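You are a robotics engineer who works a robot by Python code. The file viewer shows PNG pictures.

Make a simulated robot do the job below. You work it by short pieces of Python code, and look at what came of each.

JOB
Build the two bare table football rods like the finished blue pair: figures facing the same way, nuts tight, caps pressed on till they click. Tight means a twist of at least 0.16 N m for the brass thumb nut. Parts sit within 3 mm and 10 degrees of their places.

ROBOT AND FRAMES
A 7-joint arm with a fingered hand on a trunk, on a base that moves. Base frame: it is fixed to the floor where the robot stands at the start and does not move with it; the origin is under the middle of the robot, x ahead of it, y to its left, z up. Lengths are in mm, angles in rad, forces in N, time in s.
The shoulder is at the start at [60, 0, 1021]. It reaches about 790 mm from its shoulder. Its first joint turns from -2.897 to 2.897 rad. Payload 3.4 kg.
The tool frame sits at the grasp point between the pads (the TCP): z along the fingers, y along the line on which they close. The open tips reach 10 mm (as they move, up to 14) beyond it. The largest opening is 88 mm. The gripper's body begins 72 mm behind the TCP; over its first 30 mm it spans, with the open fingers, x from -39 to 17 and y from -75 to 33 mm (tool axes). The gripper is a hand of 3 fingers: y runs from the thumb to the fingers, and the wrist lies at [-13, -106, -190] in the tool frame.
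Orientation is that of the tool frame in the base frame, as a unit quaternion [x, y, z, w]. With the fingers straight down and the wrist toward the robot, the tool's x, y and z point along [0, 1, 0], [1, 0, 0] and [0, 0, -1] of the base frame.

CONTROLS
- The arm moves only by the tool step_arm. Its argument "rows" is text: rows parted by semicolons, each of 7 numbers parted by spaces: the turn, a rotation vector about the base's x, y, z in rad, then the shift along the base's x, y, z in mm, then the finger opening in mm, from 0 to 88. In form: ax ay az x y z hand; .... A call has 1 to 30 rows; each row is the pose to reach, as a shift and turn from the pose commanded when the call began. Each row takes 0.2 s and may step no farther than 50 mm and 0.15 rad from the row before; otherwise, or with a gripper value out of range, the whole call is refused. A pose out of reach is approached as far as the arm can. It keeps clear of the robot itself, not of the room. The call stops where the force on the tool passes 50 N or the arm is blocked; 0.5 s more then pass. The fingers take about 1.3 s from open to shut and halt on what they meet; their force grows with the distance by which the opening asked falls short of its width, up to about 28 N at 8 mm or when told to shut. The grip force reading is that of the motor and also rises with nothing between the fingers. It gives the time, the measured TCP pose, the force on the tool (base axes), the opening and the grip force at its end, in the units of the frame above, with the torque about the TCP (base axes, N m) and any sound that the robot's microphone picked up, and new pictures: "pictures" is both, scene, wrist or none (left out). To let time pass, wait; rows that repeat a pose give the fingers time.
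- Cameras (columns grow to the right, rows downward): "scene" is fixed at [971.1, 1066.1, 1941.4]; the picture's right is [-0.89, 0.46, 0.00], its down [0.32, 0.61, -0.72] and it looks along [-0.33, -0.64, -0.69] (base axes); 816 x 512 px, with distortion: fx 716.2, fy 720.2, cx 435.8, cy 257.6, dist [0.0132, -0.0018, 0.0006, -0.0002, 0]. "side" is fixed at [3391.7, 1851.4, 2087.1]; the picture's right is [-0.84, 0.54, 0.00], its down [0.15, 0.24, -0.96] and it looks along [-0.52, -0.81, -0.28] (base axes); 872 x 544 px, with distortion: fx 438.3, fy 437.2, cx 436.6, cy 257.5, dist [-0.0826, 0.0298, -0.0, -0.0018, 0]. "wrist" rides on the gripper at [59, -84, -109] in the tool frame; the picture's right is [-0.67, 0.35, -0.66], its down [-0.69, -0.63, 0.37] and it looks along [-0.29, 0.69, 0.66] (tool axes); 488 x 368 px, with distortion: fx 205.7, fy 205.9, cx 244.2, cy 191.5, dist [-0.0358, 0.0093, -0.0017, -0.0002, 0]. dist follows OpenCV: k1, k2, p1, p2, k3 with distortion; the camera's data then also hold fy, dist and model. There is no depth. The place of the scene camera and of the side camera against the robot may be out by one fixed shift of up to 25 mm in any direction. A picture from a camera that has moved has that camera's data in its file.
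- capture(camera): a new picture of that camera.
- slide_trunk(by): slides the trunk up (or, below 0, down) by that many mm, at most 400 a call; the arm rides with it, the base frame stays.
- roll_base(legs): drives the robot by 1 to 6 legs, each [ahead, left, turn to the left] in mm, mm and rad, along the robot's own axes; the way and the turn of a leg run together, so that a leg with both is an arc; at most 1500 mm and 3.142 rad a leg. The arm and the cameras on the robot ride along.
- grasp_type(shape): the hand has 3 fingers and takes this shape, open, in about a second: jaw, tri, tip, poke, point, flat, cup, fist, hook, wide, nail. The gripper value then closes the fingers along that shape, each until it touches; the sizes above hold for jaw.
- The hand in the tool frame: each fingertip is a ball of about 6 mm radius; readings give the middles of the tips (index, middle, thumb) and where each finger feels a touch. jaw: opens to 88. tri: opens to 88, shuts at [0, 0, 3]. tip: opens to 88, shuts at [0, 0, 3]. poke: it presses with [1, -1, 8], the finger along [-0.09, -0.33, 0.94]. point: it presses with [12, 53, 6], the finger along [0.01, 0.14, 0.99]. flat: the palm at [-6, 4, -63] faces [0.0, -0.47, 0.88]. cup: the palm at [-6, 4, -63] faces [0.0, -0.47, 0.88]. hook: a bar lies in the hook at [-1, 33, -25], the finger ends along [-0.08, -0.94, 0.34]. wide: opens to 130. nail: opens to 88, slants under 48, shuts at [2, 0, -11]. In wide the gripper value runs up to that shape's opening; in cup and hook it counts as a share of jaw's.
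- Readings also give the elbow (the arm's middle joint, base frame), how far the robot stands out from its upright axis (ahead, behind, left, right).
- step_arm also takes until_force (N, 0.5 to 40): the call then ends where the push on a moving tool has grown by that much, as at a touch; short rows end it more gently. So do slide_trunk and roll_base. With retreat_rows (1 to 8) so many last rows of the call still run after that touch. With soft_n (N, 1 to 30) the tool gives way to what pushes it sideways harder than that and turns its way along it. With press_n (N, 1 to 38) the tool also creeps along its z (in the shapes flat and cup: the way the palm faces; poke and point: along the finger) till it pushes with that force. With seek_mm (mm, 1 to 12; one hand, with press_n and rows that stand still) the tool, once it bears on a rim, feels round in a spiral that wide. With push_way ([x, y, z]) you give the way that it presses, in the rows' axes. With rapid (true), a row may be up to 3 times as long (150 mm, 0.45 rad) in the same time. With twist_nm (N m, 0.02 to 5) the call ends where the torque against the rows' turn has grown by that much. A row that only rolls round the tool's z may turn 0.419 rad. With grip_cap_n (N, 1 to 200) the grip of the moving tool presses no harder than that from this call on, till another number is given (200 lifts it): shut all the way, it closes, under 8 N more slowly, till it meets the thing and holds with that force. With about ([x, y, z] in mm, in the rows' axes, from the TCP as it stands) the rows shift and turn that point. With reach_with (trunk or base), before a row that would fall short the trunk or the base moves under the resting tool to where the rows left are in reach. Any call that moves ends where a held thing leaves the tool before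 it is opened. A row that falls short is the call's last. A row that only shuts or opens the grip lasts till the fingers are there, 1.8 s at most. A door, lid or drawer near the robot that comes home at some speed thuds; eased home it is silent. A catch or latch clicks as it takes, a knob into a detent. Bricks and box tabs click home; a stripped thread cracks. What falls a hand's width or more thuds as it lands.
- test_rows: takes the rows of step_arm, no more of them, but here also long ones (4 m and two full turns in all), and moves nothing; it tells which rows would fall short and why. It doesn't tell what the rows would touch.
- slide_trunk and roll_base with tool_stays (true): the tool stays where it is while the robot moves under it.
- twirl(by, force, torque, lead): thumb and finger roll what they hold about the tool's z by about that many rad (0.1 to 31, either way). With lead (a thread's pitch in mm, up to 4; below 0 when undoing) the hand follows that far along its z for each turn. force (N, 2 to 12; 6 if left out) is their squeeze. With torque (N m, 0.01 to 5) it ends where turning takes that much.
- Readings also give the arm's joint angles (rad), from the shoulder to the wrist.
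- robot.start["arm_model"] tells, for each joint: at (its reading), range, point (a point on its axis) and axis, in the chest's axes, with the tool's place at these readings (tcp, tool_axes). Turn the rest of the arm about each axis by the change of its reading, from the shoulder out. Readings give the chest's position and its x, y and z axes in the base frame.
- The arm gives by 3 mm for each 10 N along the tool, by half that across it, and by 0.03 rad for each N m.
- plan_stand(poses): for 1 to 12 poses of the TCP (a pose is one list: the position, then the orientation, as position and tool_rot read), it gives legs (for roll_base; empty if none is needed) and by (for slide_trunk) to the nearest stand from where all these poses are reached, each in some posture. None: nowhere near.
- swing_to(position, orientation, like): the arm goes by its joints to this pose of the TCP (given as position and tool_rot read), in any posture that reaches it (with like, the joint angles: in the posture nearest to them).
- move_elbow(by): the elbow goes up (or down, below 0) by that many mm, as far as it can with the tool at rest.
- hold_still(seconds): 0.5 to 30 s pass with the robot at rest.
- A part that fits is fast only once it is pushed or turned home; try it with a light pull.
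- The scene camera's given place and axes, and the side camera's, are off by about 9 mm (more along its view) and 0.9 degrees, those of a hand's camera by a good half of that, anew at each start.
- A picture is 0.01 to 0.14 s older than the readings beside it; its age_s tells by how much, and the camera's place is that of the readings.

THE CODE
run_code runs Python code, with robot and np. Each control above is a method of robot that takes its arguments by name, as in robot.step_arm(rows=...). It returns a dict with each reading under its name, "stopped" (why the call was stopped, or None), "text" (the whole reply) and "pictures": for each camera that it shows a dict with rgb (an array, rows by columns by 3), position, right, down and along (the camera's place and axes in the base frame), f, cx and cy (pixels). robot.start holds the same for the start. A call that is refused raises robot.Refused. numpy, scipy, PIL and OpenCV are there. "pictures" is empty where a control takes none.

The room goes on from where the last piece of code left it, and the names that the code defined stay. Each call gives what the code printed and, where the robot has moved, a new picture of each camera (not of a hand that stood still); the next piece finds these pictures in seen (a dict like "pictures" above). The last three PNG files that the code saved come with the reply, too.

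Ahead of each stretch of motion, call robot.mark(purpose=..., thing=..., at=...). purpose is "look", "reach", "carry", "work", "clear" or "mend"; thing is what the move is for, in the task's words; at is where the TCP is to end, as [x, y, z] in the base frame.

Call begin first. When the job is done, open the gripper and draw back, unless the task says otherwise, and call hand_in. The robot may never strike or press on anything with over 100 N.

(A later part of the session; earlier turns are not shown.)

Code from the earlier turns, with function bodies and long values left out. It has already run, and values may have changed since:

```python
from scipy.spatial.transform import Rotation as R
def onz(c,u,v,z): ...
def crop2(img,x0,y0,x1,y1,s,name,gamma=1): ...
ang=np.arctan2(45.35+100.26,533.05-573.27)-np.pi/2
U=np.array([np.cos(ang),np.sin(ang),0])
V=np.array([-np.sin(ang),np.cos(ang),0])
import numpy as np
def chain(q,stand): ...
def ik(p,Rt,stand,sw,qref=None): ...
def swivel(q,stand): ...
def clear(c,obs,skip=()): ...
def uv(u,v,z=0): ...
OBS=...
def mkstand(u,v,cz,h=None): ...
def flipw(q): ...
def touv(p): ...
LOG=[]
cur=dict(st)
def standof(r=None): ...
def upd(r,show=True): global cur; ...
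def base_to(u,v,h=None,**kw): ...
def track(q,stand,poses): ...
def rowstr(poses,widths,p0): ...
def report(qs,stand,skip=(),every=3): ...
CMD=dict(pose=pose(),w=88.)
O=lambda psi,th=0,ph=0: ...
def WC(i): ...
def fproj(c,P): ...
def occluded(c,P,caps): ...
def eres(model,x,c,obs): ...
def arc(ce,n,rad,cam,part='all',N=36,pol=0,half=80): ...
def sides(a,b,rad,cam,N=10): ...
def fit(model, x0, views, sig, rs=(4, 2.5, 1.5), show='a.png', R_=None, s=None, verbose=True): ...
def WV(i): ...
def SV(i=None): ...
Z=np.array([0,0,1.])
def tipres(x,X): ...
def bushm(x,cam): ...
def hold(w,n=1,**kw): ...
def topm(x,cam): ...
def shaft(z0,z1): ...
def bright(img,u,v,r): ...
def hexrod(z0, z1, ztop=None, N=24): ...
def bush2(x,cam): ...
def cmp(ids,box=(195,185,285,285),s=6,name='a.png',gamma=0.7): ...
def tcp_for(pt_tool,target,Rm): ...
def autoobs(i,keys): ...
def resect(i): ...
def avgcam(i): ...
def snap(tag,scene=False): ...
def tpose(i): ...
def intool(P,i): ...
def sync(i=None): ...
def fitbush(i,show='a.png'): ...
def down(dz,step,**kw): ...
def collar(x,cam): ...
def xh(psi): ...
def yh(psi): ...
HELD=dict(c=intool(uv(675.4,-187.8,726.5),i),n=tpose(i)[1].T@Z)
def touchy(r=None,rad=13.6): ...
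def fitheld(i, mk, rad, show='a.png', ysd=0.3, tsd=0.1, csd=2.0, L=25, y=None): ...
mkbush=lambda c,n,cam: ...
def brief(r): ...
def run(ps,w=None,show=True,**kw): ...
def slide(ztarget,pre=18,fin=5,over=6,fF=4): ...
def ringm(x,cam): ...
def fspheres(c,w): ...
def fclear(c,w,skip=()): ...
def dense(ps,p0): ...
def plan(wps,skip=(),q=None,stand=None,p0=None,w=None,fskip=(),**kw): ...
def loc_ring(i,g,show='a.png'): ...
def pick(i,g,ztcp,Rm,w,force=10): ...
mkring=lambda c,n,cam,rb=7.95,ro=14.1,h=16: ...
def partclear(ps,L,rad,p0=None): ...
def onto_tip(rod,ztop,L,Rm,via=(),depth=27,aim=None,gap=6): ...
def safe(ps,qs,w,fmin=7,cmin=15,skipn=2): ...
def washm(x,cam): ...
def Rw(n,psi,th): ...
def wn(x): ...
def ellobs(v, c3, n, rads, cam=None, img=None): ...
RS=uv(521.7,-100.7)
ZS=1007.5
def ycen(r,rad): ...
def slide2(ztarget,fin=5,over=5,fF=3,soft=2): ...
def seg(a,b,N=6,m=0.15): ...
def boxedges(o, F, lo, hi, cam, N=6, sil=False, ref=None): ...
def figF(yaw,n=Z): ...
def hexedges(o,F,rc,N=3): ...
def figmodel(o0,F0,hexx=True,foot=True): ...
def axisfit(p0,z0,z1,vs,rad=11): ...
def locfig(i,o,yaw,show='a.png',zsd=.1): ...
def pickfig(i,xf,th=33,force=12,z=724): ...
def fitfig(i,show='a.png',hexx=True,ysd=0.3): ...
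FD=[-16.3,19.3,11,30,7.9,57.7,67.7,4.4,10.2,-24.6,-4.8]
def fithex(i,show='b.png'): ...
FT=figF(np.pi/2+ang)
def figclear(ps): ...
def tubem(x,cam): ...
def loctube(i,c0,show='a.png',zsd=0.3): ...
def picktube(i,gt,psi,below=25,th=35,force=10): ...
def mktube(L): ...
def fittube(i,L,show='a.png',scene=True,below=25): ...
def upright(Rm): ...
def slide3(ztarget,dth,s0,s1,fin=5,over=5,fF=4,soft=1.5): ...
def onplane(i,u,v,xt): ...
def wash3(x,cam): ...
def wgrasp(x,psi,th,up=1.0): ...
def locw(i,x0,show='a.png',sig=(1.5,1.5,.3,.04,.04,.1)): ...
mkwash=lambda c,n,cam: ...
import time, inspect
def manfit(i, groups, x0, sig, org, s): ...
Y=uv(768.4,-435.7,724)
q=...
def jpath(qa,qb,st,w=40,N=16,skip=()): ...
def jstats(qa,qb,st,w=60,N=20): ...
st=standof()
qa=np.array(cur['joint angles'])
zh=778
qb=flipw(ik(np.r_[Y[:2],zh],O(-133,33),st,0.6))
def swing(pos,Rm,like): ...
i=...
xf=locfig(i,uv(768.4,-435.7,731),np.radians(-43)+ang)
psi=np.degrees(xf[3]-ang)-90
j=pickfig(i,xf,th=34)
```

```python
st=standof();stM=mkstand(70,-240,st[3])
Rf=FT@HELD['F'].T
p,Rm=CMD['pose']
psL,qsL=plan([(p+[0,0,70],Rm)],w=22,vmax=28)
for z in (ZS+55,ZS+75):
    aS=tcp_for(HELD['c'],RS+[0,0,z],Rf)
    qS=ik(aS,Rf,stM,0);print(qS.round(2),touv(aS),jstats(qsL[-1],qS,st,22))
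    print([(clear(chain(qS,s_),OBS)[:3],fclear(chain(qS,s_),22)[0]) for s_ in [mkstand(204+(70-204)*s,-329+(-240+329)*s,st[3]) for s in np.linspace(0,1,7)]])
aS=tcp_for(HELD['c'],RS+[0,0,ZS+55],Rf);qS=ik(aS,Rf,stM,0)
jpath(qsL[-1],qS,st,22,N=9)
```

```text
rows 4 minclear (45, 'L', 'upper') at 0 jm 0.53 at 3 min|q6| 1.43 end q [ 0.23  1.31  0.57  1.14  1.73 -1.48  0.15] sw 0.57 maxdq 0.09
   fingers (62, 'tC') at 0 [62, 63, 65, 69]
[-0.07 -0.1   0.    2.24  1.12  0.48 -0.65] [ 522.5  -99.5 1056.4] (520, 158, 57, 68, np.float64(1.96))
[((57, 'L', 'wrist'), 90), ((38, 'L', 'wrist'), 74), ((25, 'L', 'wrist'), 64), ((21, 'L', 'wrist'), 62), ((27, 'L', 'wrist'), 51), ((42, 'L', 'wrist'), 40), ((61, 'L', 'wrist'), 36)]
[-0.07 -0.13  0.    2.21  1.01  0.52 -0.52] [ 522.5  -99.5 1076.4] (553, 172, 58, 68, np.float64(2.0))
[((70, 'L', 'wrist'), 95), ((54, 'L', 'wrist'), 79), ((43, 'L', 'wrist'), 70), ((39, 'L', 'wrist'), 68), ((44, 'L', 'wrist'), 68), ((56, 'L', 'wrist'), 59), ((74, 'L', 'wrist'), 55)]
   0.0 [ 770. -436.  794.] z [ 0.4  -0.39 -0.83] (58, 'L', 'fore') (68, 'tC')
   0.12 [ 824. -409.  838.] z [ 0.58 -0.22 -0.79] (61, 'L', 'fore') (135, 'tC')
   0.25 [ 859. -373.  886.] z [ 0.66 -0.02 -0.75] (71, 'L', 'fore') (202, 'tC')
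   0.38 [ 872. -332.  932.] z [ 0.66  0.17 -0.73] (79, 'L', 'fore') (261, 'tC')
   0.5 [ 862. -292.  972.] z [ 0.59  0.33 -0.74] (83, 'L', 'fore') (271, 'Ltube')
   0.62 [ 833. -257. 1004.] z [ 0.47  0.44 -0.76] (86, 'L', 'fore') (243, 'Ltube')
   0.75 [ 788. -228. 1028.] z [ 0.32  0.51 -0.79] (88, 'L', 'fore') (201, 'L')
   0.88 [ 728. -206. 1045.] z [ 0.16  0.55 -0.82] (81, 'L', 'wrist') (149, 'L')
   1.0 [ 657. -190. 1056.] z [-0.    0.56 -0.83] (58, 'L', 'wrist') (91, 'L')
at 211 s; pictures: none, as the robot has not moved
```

```python
aS=tcp_for(HELD['c'],RS+[0,0,ZS+80],Rf);qS=ik(aS,Rf,stM,0);cS=chain(qS,st)
robot.mark(purpose='carry',thing='yellow figure',at=[float(x) for x in RS+[0,0,878]])
r=run(psL)
r=swing(cS['p'],cS['R'],qS);brief(r)
q=np.array(cur['joint angles']);print(q.round(2),qS.round(2))
if np.abs(q-qS).max()<0.35 and not r['stopped']:
    r=base_to(70,-240);sync();brief(r);print(touv(np.r_[standof()[:2],0]))
    i=snap('yellow_overS',scene=True);fitfig(i);fithex(i)
```

```text
t 212.0 uv [ 769.1 -435.5  793.8] F [0.2, 0.6, -0.7] w 18.5 11.9 q [ 0.23  1.31  0.57  1.13  1.74 -1.48  0.13] sw 0.57 cz 1083.2 
Traceback (most recent call last):
  File "code120", line 4, in <module>
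    r=swing(cS['p'],cS['R'],qS);brief(r)
  File "code116", line 7, in swing
    r=robot.swing_to(position=[float(x) for x in pos],orientation=[float(x) for x in R.from_matrix(Rm).as_quat()],like=[float(x) for x in like]);upd(r);sync();return r
Refused: it found no way there; nothing moved
at 212 s; pictures: scene, wrist, side
```

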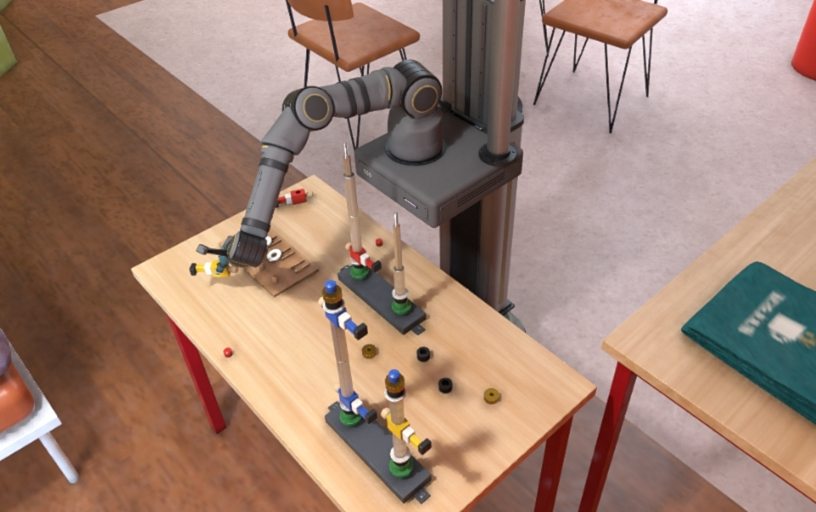

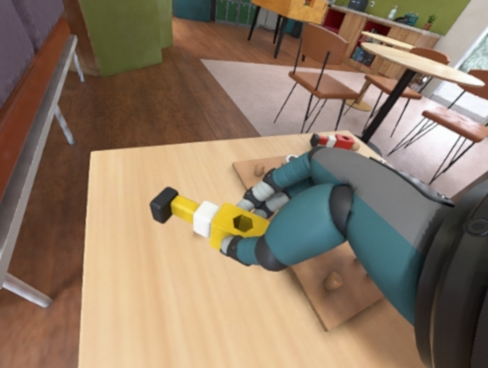

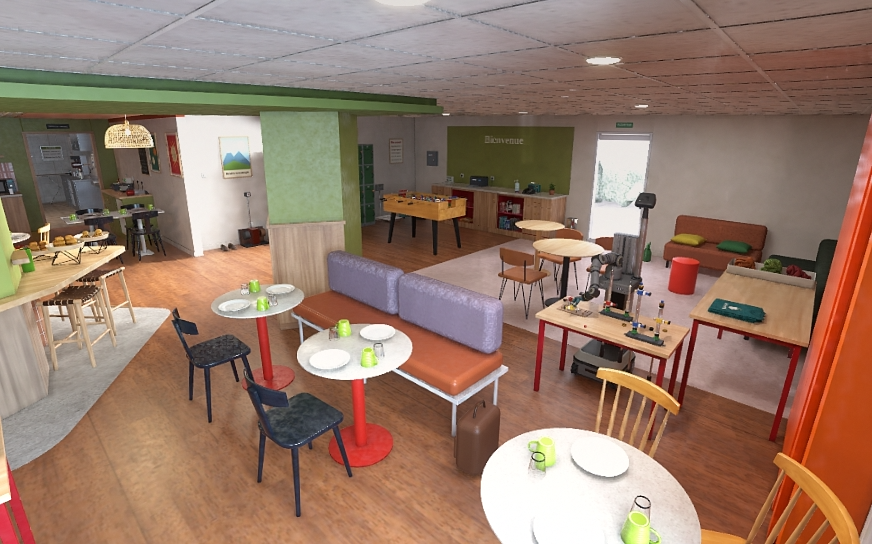

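```python
qa=np.array(cur['joint angles']);st=standof()
def jrows(qa,qb,st,N):
    return [(lambda c:(c['p'],c['R']))(chain(qa+(qb-qa)*s,st)) for s in np.linspace(0,1,N+1)[1:]]
ps=jrows(qa,qS,st,22)
qs=track(qa,st,ps);report(qs,st)
for q in qs[::2]:print(q.round(2),round(swivel(q,st),2))
print(robot.test_rows(rows=rowstr(ps,[0]*len(ps),CMD['pose']))['text'])
```

```text
rows 22 minclear (60, 'L', 'fore') at 0 jm 0.37 at 21 min|q6| 0.1 end q [ 1.47  0.83  1.91  2.2   2.17 -0.52 -2.07] sw 0.89 maxdq 0.45
[ 0.23  1.26  0.57  1.18  1.68 -1.4   0.11] 0.56
[ 0.24  1.14  0.58  1.28  1.56 -1.25  0.05] 0.53
[ 0.26  1.03  0.6   1.38  1.45 -1.11 -0.01] 0.51
[ 0.29  0.92  0.63  1.47  1.36 -0.96 -0.09] 0.49
[ 0.34  0.81  0.66  1.57  1.28 -0.81 -0.17] 0.46
[ 0.39  0.69  0.7   1.67  1.24 -0.65 -0.27] 0.43
[ 0.46  0.56  0.75  1.76  1.24 -0.48 -0.39] 0.38
[ 0.53  0.42  0.78  1.86  1.32 -0.28 -0.56] 0.3
[ 0.69  0.29  0.9   1.96  1.85 -0.1  -1.18] 0.23
[ 1.24  0.47  1.55  2.05  2.1  -0.24 -1.7 ] 0.51
[ 1.42  0.72  1.83  2.15  2.14 -0.43 -1.96] 0.78
every row is in reach
fingertips at the last pose, as now bent (base frame): [[695.0, 2.0, 1082.0], [699.0, -9.0, 1073.0], [668.0, -11.0, 1079.0]]
at 212 s; pictures: scene, wrist, side
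```

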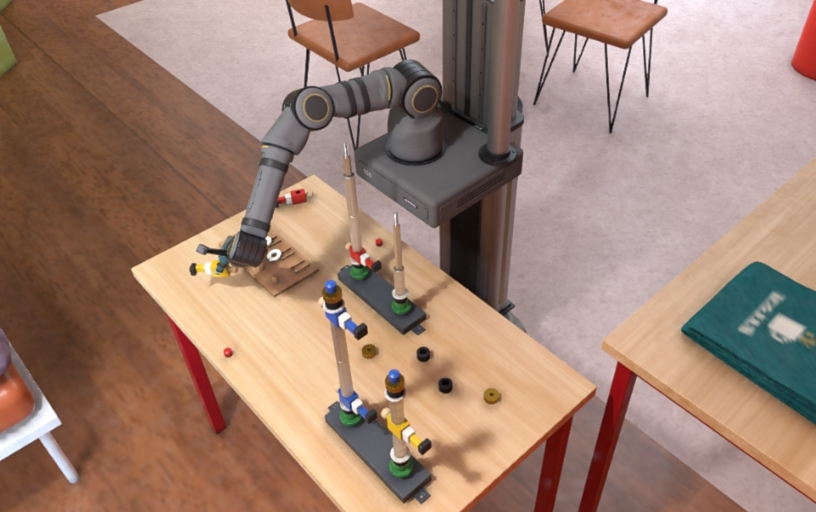

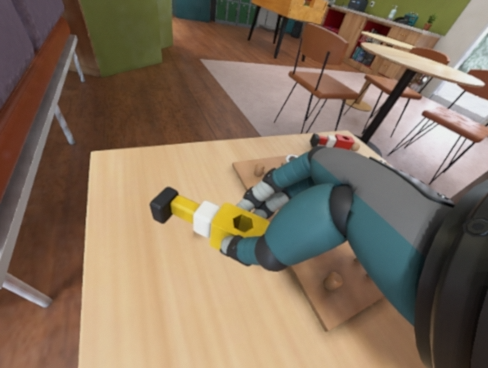

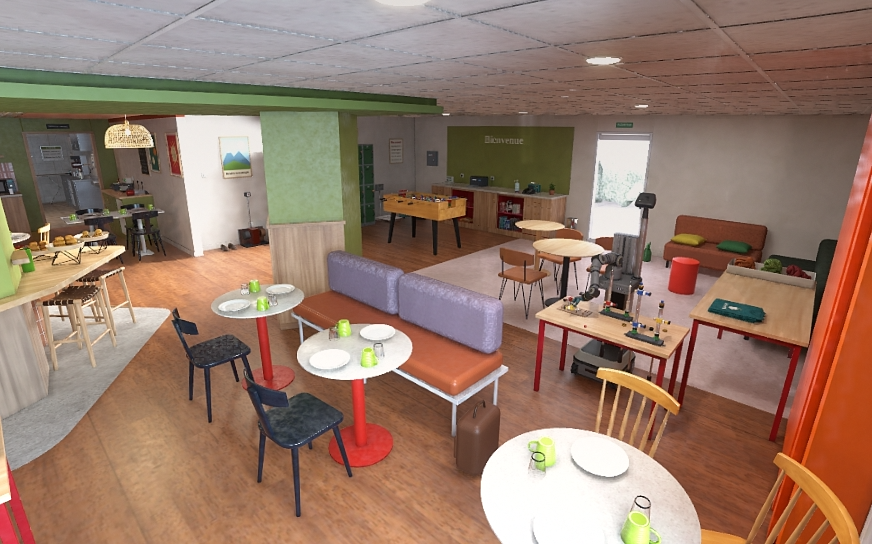

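```python
done=False
for off in [(0,0,100),(20,0,110),(40,-20,120),(45,-45,110),(70,-45,110)]:
    aS=tcp_for(HELD['c'],RS+off[0]*U+off[1]*V+(ZS+off[2])*Z,Rf);qS=ik(aS,Rf,stM,0);cS=chain(qS,st)
    cb=min(min(clear(chain(qS,s_),OBS)[0],fclear(chain(qS,s_),22)[0]) for s_ in [mkstand(204+(70-204)*s,-329+(-240+329)*s,st[3]) for s in np.linspace(0,1,7)])
    print(off,qS.round(2),jstats(qa,qS,st,22),cb)
    if cb<35:continue
    try:
        r=swing(cS['p'],cS['R'],qS);brief(r);done=True;break
    except robot.Refused as e:print('refused',e)
```

```text
(0, 0, 100) [-0.07 -0.17  0.    2.16  0.89  0.57 -0.39] (595, 187, 58, 69, np.float64(2.05)) 62
t 215.6 stop None uv [ 657.7 -190.1 1101.3] F [-0.4, 0.8, -1.1] w 18.5 12.2 q [-0.03 -0.16  0.04  2.15  0.9   0.57 -0.39] sw -0.01 cz 1081.4
   stop: - | sound: [] tips [[5.2, 13.9, 3.0], [-9.8, 13.5, 2.9], [-0.3, -15.7, 2.1]] touch [[4.0, 11.0, 2.5], [-9.8, 9.5, 3.1], [0.1, -12.0, 2.0]]
at 216 s; pictures: scene, wrist, side
```

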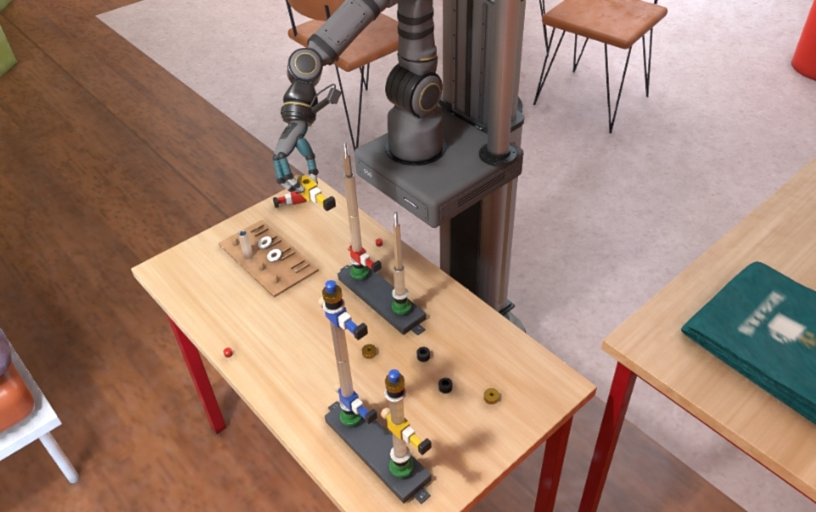

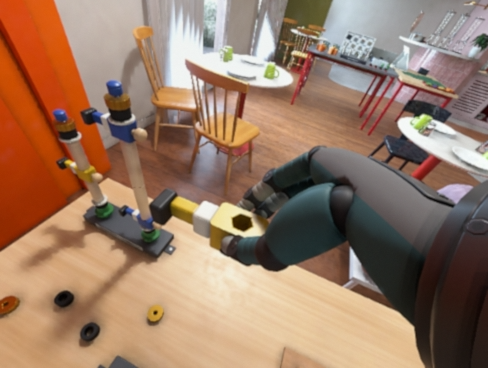

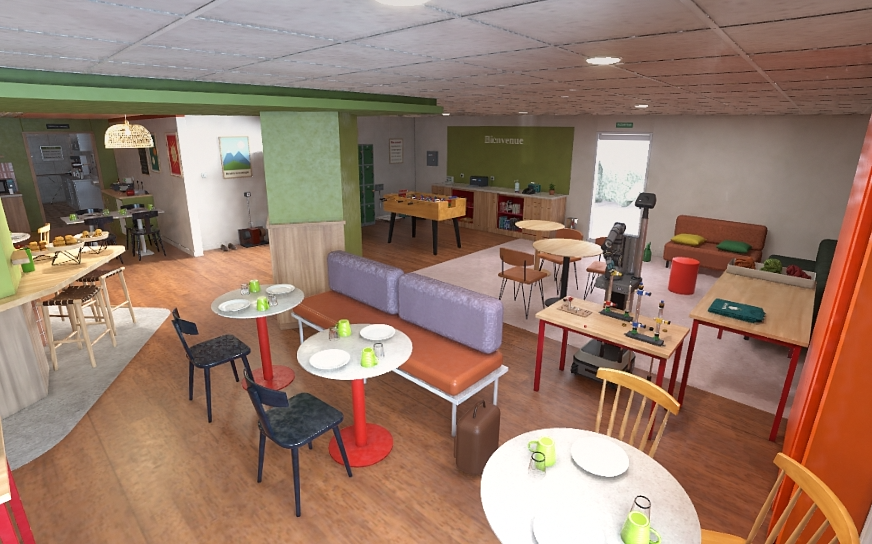

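```python
r=base_to(70,-240);sync();brief(r);print(touv(np.r_[standof()[:2],0]))
i=snap('yellow_overS',scene=True);fitfig(i);fithex(i)
```

```text
t 217.1 stop None uv [ 522.5  -98.5 1101.3] F [0.9, -0.5, -0.2] w 18.5 12.2 q [-0.03 -0.16  0.04  2.15  0.9   0.58 -0.39] sw -0.01 cz 1082.1
   stop: - | sound: [] tips [[5.2, 13.9, 3.0], [-9.8, 13.5, 2.9], [-1.5, -16.3, 1.6]] touch [[5.0, 11.7, 3.0], [-10.3, 10.9, 3.0], [-0.2, -11.9, 2.2]]
[  68.4 -238.8    0. ]
ytouch -0.3 top [ 522.  -100.2 1105.8] bottom [ 524.2  -99.2 1075.9] yaw 92.2 tool [ 1.61 -0.32 -4.17] lean [32.2 -3.6] tcp [ 522.3  -99.2 1101.4]
hex moved [-0.28 -0.    0.23] rc 8.09 top [ 522.  -100.3 1105.4]
at 217 s; pictures: scene, wrist, side, a.png, b.png
```

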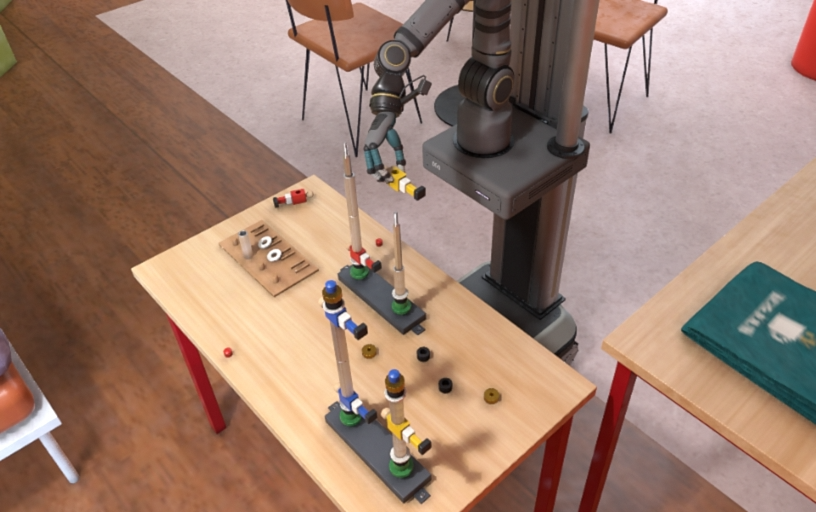

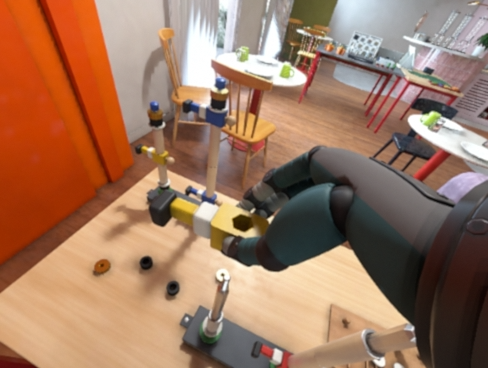

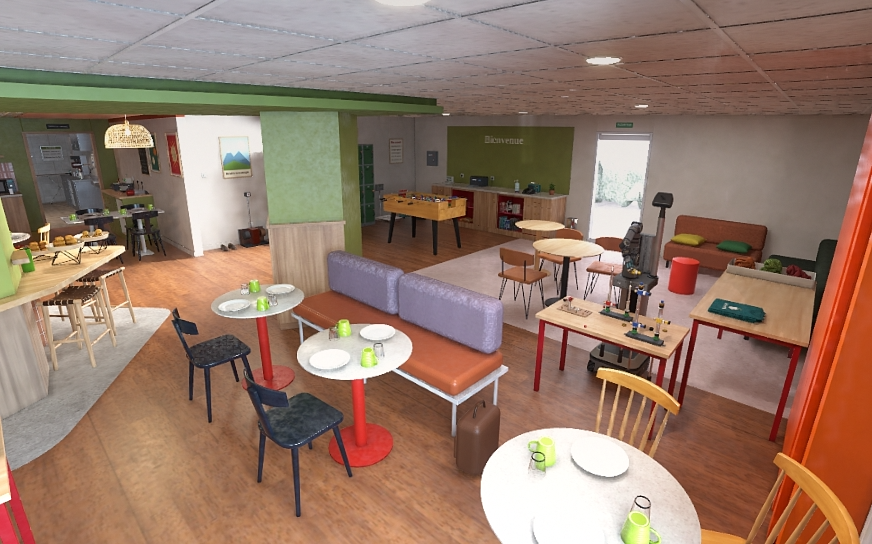

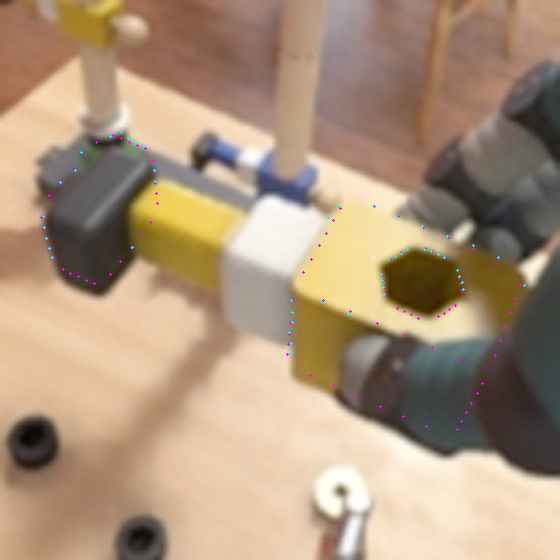

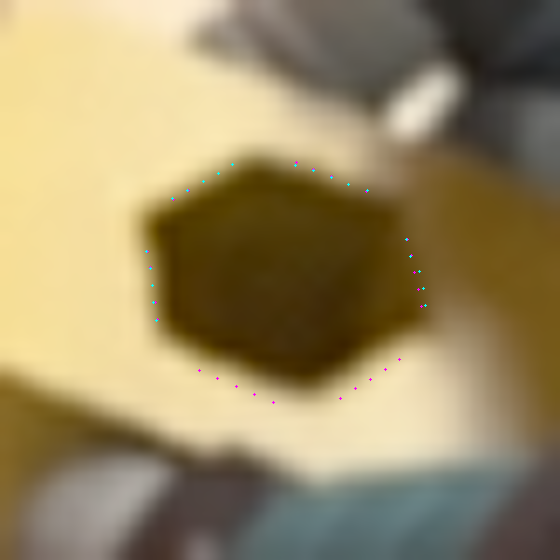

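```python
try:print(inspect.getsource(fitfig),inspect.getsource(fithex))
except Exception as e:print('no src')
fitfig(i);fitfig(i)
cmp([j,i],box=(140,175,280,275),s=4,name='b.png')
```

```text
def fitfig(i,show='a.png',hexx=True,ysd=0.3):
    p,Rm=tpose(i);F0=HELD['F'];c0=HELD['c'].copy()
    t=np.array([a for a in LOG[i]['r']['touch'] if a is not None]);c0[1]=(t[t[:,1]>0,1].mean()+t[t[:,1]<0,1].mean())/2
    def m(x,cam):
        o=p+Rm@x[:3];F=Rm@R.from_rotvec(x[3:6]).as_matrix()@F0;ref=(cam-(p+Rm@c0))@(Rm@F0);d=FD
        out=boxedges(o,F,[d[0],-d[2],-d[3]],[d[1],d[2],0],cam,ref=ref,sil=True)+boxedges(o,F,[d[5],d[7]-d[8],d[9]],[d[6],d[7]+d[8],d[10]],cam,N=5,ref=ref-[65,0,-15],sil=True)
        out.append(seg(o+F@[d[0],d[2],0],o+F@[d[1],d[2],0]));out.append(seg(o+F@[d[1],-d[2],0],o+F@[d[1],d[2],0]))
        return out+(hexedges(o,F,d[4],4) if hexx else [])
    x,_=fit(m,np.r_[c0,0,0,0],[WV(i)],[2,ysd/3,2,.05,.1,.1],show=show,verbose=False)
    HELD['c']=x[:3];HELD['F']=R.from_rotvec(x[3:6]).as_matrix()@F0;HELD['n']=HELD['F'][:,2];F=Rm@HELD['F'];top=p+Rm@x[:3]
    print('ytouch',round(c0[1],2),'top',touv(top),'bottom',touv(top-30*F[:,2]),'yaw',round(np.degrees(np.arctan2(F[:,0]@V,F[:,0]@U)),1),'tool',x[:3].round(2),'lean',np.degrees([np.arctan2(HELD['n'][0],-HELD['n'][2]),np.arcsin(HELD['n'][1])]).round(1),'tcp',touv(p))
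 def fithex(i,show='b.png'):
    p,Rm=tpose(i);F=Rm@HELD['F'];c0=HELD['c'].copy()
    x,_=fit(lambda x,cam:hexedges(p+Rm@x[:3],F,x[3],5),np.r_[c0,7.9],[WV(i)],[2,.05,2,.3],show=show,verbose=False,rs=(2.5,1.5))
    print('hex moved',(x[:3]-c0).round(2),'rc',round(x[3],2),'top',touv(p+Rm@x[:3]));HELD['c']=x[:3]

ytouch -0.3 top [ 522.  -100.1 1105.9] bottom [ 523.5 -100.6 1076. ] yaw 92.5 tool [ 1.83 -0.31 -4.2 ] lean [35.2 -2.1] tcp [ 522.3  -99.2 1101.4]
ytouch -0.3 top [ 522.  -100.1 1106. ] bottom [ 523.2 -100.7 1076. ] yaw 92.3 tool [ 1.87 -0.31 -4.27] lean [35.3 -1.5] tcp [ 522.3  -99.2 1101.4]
at 217 s; pictures: a.png, b.png
```

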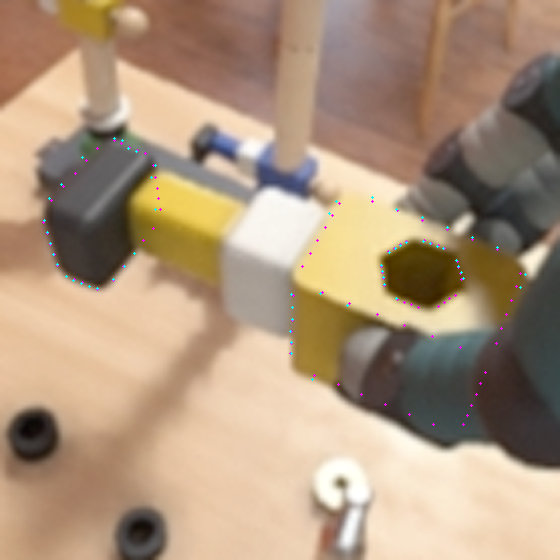

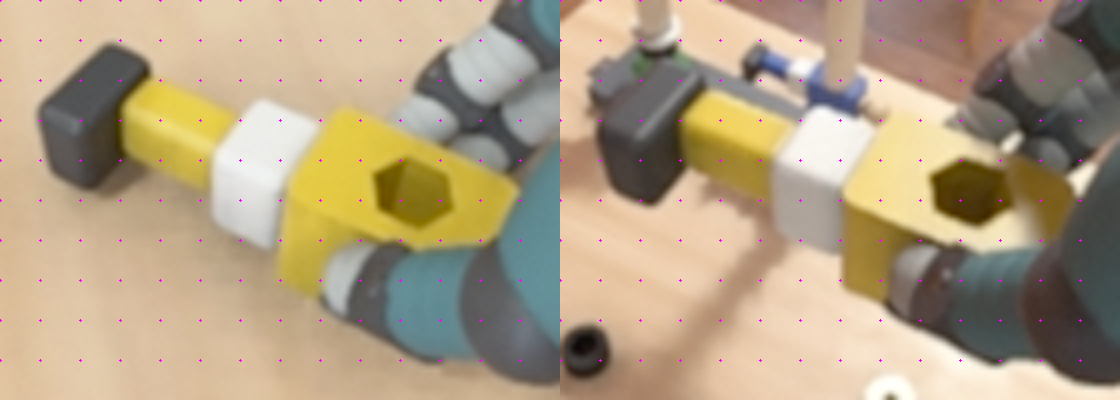

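```python
sync(i);Rm=FT@HELD['F'].T
r=onto_tip(RS,ZS,30,Rm,depth=25);brief(r)
i=snap('yellow_ontip',scene=True);fitfig(i);fitfig(i)
```

```text
rows 7 minclear (45, 'L', 'wrist') at 6 jm 0.27 at 6 min|q6| 0.43 end q [-0.07  0.01  0.    2.3   1.39  0.43 -0.9 ] sw 0.0 maxdq 0.09
t 219.2 uv [ 520.   -99.2 1008.7] F [0.3, 0.2, -0.9] w 18.5 11.6 q [-0.07  0.01  0.    2.3   1.4   0.43 -0.91] sw 0.0 cz 1081.7 
   stop: - | sound: [] tips [[5.2, 13.9, 3.0], [-9.8, 13.5, 2.9], [-1.5, -16.3, 1.6]] touch [[5.6, 11.2, 3.3], [-10.5, 10.4, 3.4], [-1.2, -11.8, 1.5]]
ytouch -0.5 top [ 519.6 -100.3 1013.8] bottom [ 519.7 -100.8  983.8] yaw 89.9 tool [ 2.3  -0.51 -4.57] lean [36.  -1.5] tcp [ 520.   -99.6 1008.7]
ytouch -0.5 top [ 519.6 -100.3 1013.8] bottom [ 519.7 -100.8  983.8] yaw 89.9 tool [ 2.31 -0.51 -4.58] lean [36.  -1.4] tcp [ 520.   -99.6 1008.7]
at 219 s; pictures: scene, wrist, side, a.png
```

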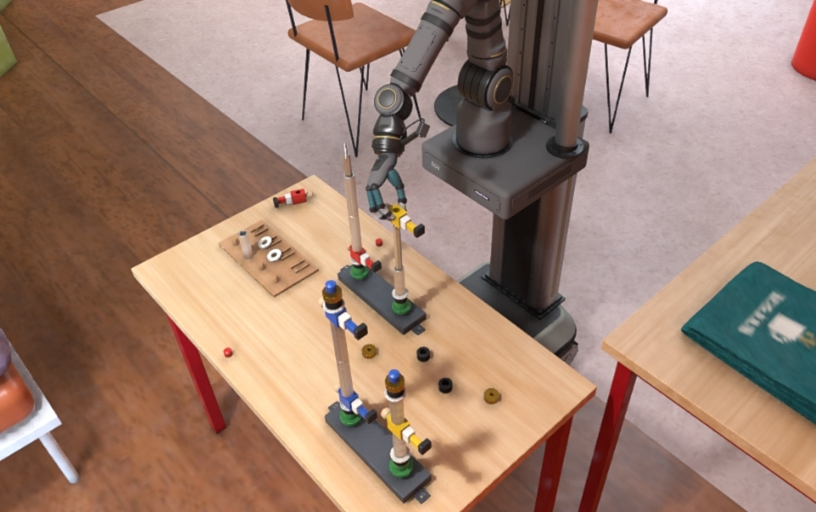

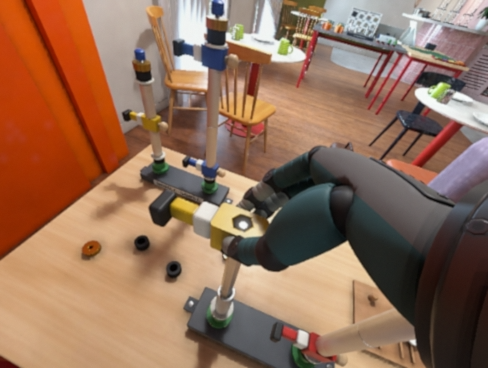

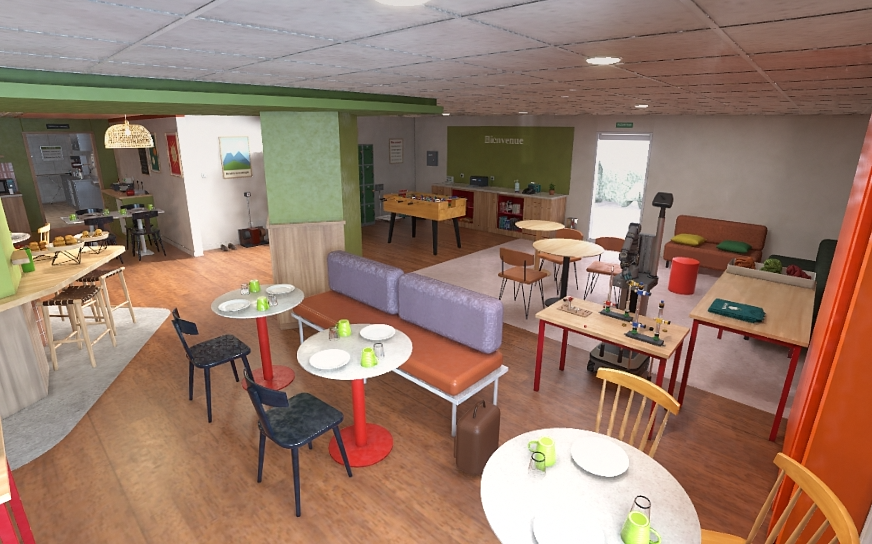

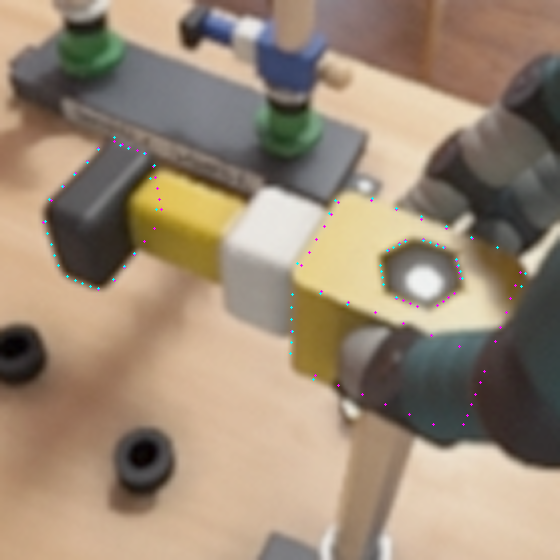

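```python
c=WC(i);b=bright(c['rgb'],*fproj(c,np.array([RS+[0,0,ZS]]))[0],3);print(b,fproj(c,np.array([RS+[0,0,ZS]])),touv(onz(c,b[0],b[1],ZS)))
p,Rm=CMD['pose']
ps=[(p+1.6*U-d*Z,Rm) for d in (4,9,14,19,24)]
r=run(ps,until_force=6,soft_n=1.5);brief(r)
i=snap('yellow_onhex',scene=True);fitfig(i,hexx=False)
```

```text
[241.78385417 224.99045139] [[242.17514319 224.85420366]] [ 521.5 -100.5 1007.5]
t 220.8 uv [522.1 -99.1 983.6] F [2.1, 0.8, -0.7] w 18.5 12.4 q [-0.06  0.08  0.    2.31  1.58  0.43 -1.12] sw 0.0 cz 1081.7 
   stop: - | sound: [] tips [[5.2, 13.9, 3.0], [-9.5, 15.2, 3.1], [-1.5, -16.3, 1.6]] touch [[5.5, 10.7, 3.5], [-9.3, 11.5, 2.7], [-0.7, -12.8, 1.8]]
ytouch -0.85 top [522.  -98.5 991.9] bottom [ 522.  -100.1  961.9] yaw 89.1 tool [ 4.9  -0.84 -6.29] lean [38.3 -1.2] tcp [522.7 -98.9 983.9]
at 221 s; pictures: scene, wrist, side, a.png
```

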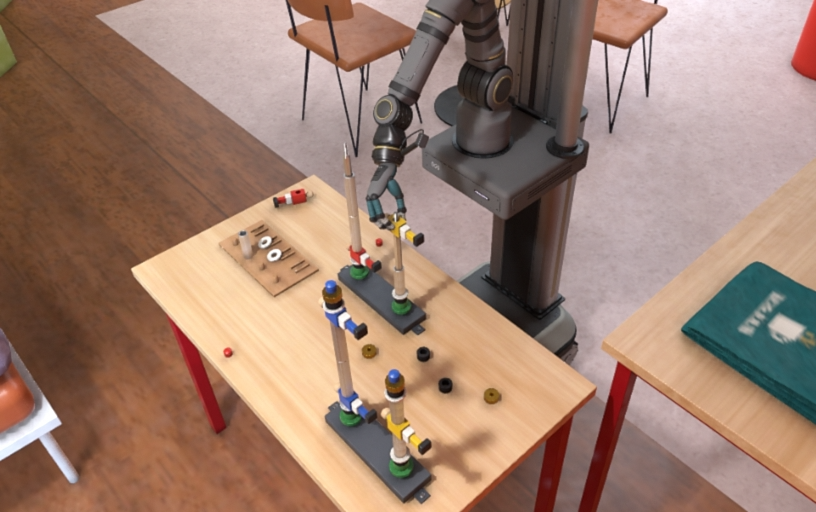

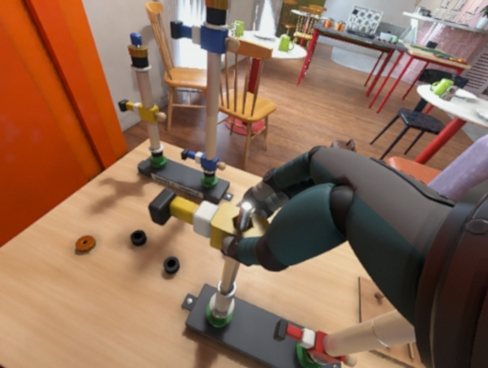

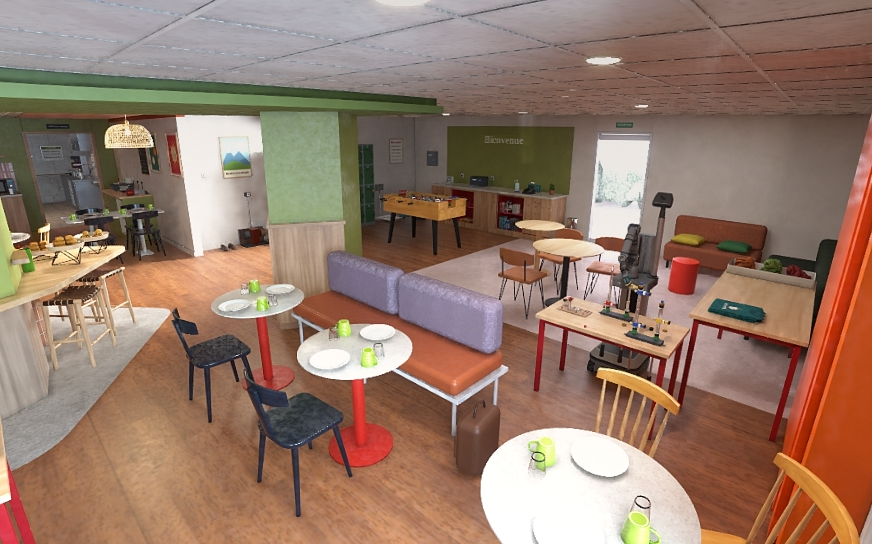

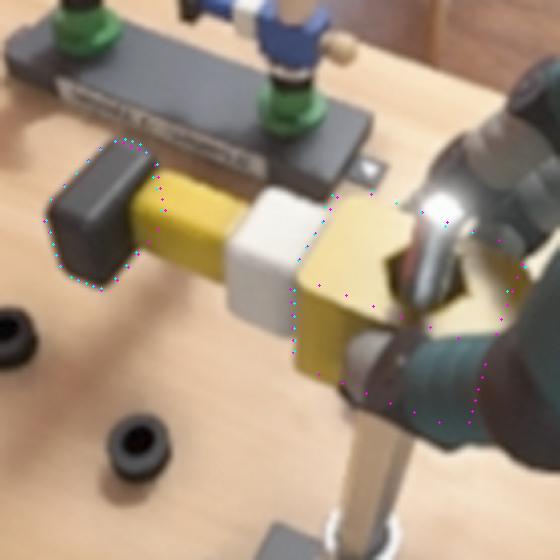

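```python
r=slide2(878,fF=4,soft=1.5);brief(r)
i=snap('yellow_seat',scene=True)
crop2(LOG[i]['s']['rgb'] if isinstance(LOG[i]['s'],dict) else seen['scene']['rgb'],340,200,460,330,6,'a.png')
```

```text
rows 5 minclear (19, 'S', 'hand') at 1 jm 0.24 at 1 min|q6| 0.43 end q [-0.09  0.42 -0.03  2.31  2.2   0.55 -1.8 ] sw -0.01 maxdq 0.23
t 222.5 uv [520.8 -98.2 883.6] F [0.8, 0.7, -0.2] w 18.5 11.4 q [-0.1   0.42 -0.04  2.31  2.21  0.55 -1.81] sw -0.01 cz 1081.7 
t 223.6 uv [522.  -98.2 878.6] F [1.9, -0.2, 1.6] w 18.7 12.4 q [-0.11  0.44 -0.04  2.31  2.23  0.56 -1.83] sw -0.02 cz 1081.6 | STOP stopped in row 3: the force on the tool changed by as much as was asked; the commanded pos
   stop: stopped in row 3: the force on the tool  | sound: [] tips [[5.2, 13.9, 3.0], [-9.5, 15.2, 3.1], [-1.5, -16.3, 1.6]] touch [[5.0, 10.8, 2.8], [-10.3, 10.4, 2.7], [-1.3, -11.7, 2.3]]
at 224 s; pictures: scene, wrist, side, a.png
```

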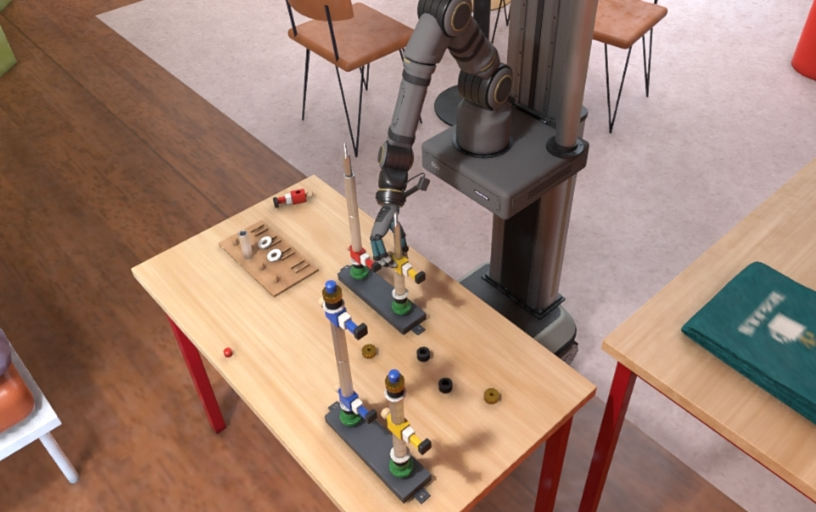

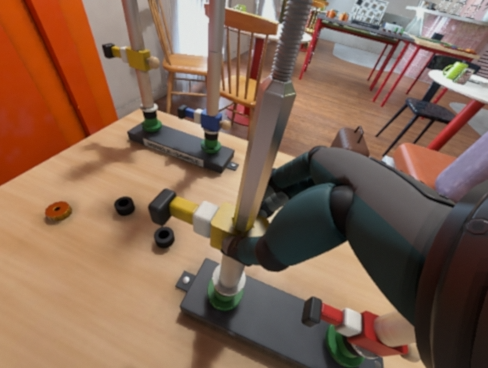

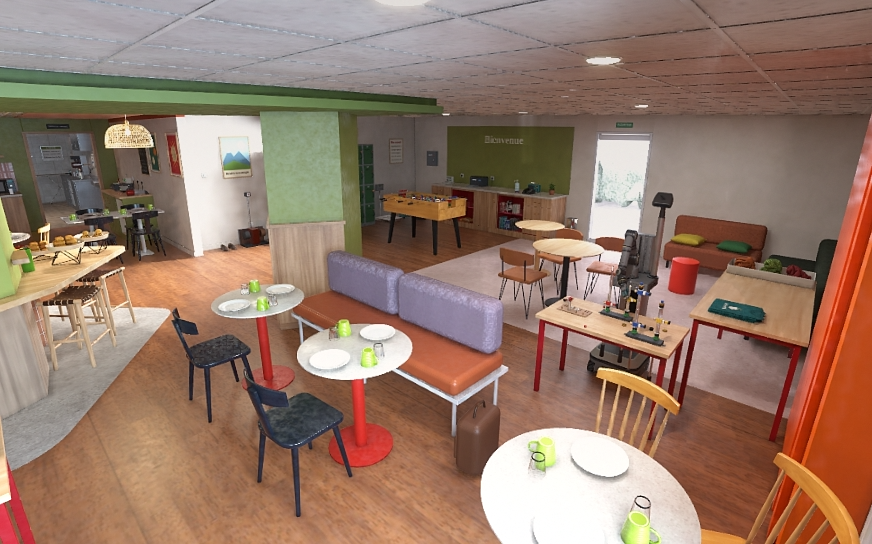

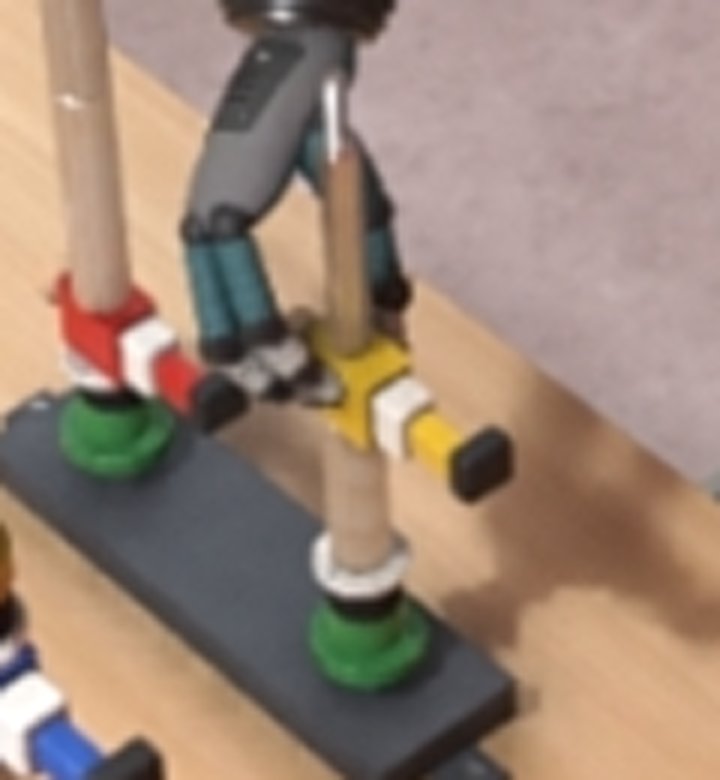

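```python
OBS['Sfig']=(RS-26*V+869*Z,RS+60*V+869*Z,11)
p,Rm=CMD['pose']
tCtop=uv(667.5,-506,783)
wps=[(p-32*V+36*Z-3*U,O(1,30)),(uv(522,-144,990),O(1,25)),(uv(535,-150,1090),O(0,25)),(uv(600,-250,1135),O(-8,30)),(uv(655,-440,1010),O(-20,35)),(tCtop+[0,0,22],O(-22,35))]
ps,qs=plan(wps,w=44,blend=35)
print([clear(chain(q,standof()),OBS)[0] for q in qs])
safe(ps,qs,44)
robot.mark(purpose='clear',thing='yellow figure',at=[float(x) for x in wps[0][0]])
r=hold(40)
robot.mark(purpose='reach',thing='short tube',at=[float(x) for x in tCtop-25*Z])
r=run(ps,w=[40]*4+[50]*(len(ps)-4))
i=snap('tC_hover')
xt=loctube(i,tCtop)
```

```text
rows 20 minclear (25, 'L', 'wrist') at 2 jm 0.22 at 1 min|q6| 0.38 end q [ 0.63  1.29 -0.15  0.97  1.36  0.8  -1.02] sw -0.15 maxdq 0.43
   fingers (12, 'Sfig') at 0 [14, 23, 30, 38, 62, 63, 44, 40, 49, 63, 92, 125, 158, 186, 173, 131, 89, 49, 26, 17]
[30, 28, 25, 28, 42, 54, 59, 78, 92, 99, 107, 113, 132, 153, 167, 179, 141, 103, 79, 68]
t 225.1 uv [520.8 -97.5 878.1] F [0.0, 0.2, -0.3] w 39.1 0.1 q [-0.11  0.44 -0.04  2.31  2.23  0.56 -1.83] sw -0.02 cz 1081.7 
t 230.3 uv [ 666.3 -505.9  804.6] F [0.2, 0.3, 0.6] w 48.6 0.0 q [ 0.65  1.29 -0.1   0.97  1.32  0.77 -1.03] sw -0.1 cz 1082.1 
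 fit rms [0.3] sd [0.26 0.13 0.3 ]
[ 667.  -505.8  783. ] tcp [ 665.9 -506.9  804.5]
at 230 s; pictures: scene, wrist, side, a.png
```

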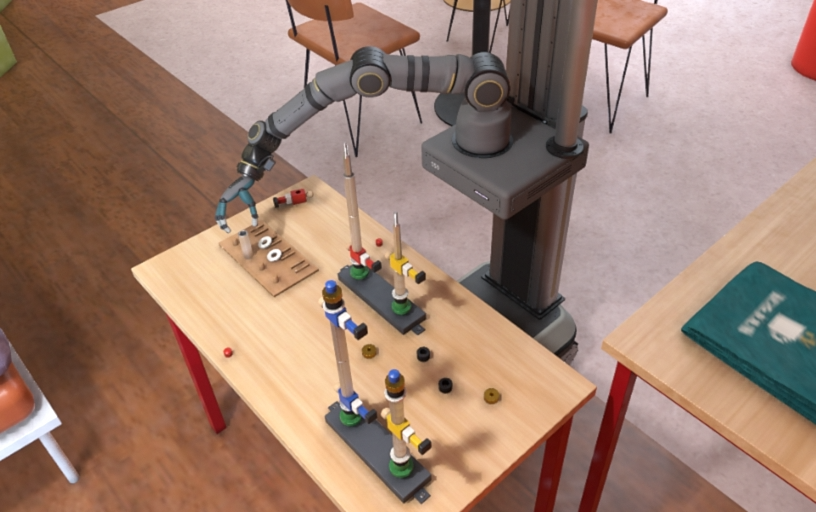

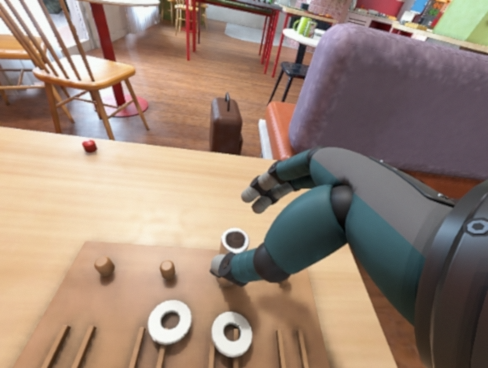

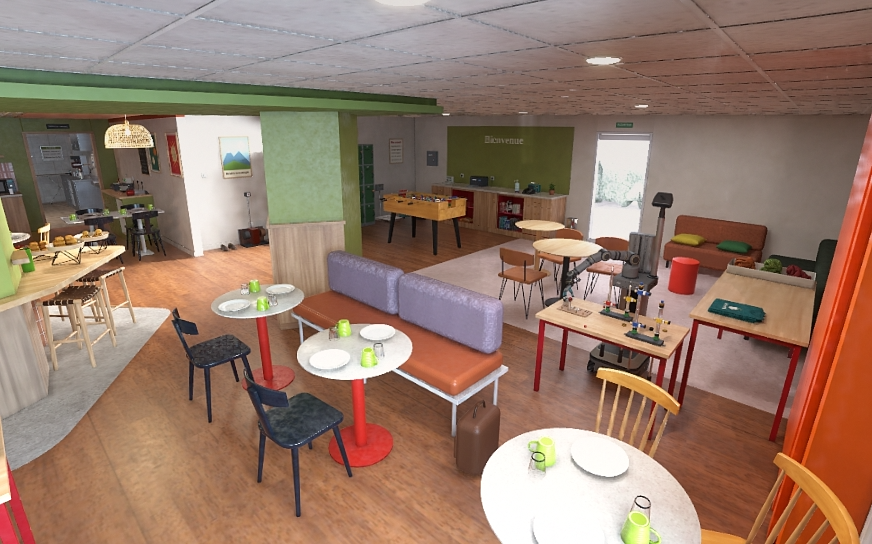

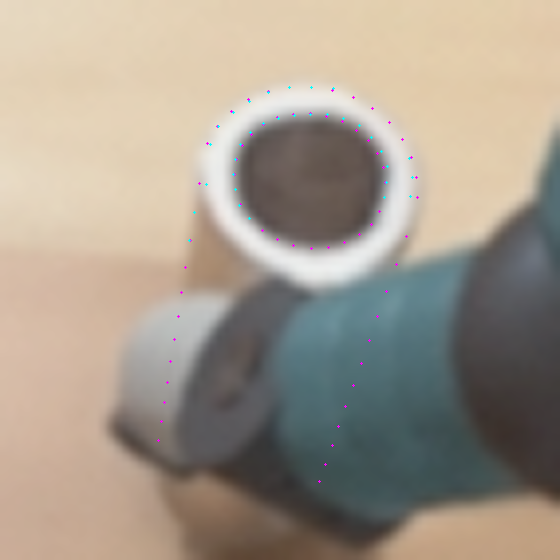

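```python
j=picktube(i,np.array(xt[:3]),-22)
OBS.pop('tC');HELD['m']=HELD['c']-25*HELD['n']
p,Rm=CMD['pose']
RSh=O(0,30)
a=RS+1.0*U+1.2*V+(ZS+20+50)*Z
wps=[(p+[0,0,60],Rm),(uv(650,-450,1000),O(-18,35)),(uv(610,-300,1140),O(-6,33)),(uv(560,-170,1138),O(0,31)),(a,RSh)]
ps,qs=plan(wps,w=22,blend=35);partclear(ps,75,11);safe(ps,qs,22)
t=cur['touch']
if t and all(x is not None for x in t) and 13<cur['width']<20:
    robot.mark(purpose='carry',thing='short tube',at=[float(x) for x in RS+[0,0,934]])
    r=run(ps);brief(r)
    i=snap('tC_overS',scene=True);fittube(i,75)
```

```text
t 231.7 uv [ 669.8 -505.9  759.6] F [0.1, -0.3, 0.1] w 33.5 0.0 q [ 0.66  1.46 -0.09  0.8   1.31  0.77 -1.01] sw -0.1 cz 1082.1 
t 233.1 uv [ 669.4 -506.1  759.1] F [0.2, 0.6, -0.8] w 17.6 6.6 q [ 0.66  1.46 -0.09  0.81  1.31  0.76 -1.01] sw -0.1 cz 1082.1 
   tips [[4.7, 11.8, 2.7], [-9.2, 12.3, 2.9], [1.8, -16.8, 1.8]] touch [[2.8, 8.4, 0.8], [-8.9, 9.1, 3.9], [-0.1, -12.2, 0.9]]
 rows 18 minclear (75, 'L', 'hand') at 15 jm 0.39 at 17 min|q6| 0.49 end q [-0.02 -0.14  0.09  2.18  0.81  0.49 -0.31] sw -0.01 maxdq 0.14
   fingers (53, 'L') at 12 [226, 238, 239, 237, 224, 211, 189, 163, 134, 107, 86, 66, 53, 62, 79, 90, 68, 56]
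   part [224, 225, 226, 229, 229, 218, 196, 167, 139, 114, 89, 62, 43, 49, 72, 46, 25, 16] min 16
t 237.7 uv [ 524.8  -98.  1078.3] F [0.7, 0.4, 0.4] w 14.4 6.8 q [-0.05 -0.13  0.06  2.16  0.79  0.49 -0.3 ] sw -0.01 cz 1082.7 
   stop: - | sound: [] tips [[4.7, 11.8, 2.7], [-9.2, 12.0, 3.7], [-0.3, -15.3, 2.2]] touch [[2.6, 8.4, 2.3], [-8.3, 9.4, 4.7], [-0.3, -10.6, 2.4]]
ytouch -0.65 top [ 524.1 -103.2 1100.6] bottom [ 522.3  -97.1 1025.9] mid [-3.39 -0.96  0.76] lean [25.3  1.2] tcp [ 524.4  -98.6 1078.1] [-0.3 -0.1  0.2  8.2 11.2 11.3 11.1]
at 238 s; pictures: scene, wrist, side, a.png
```

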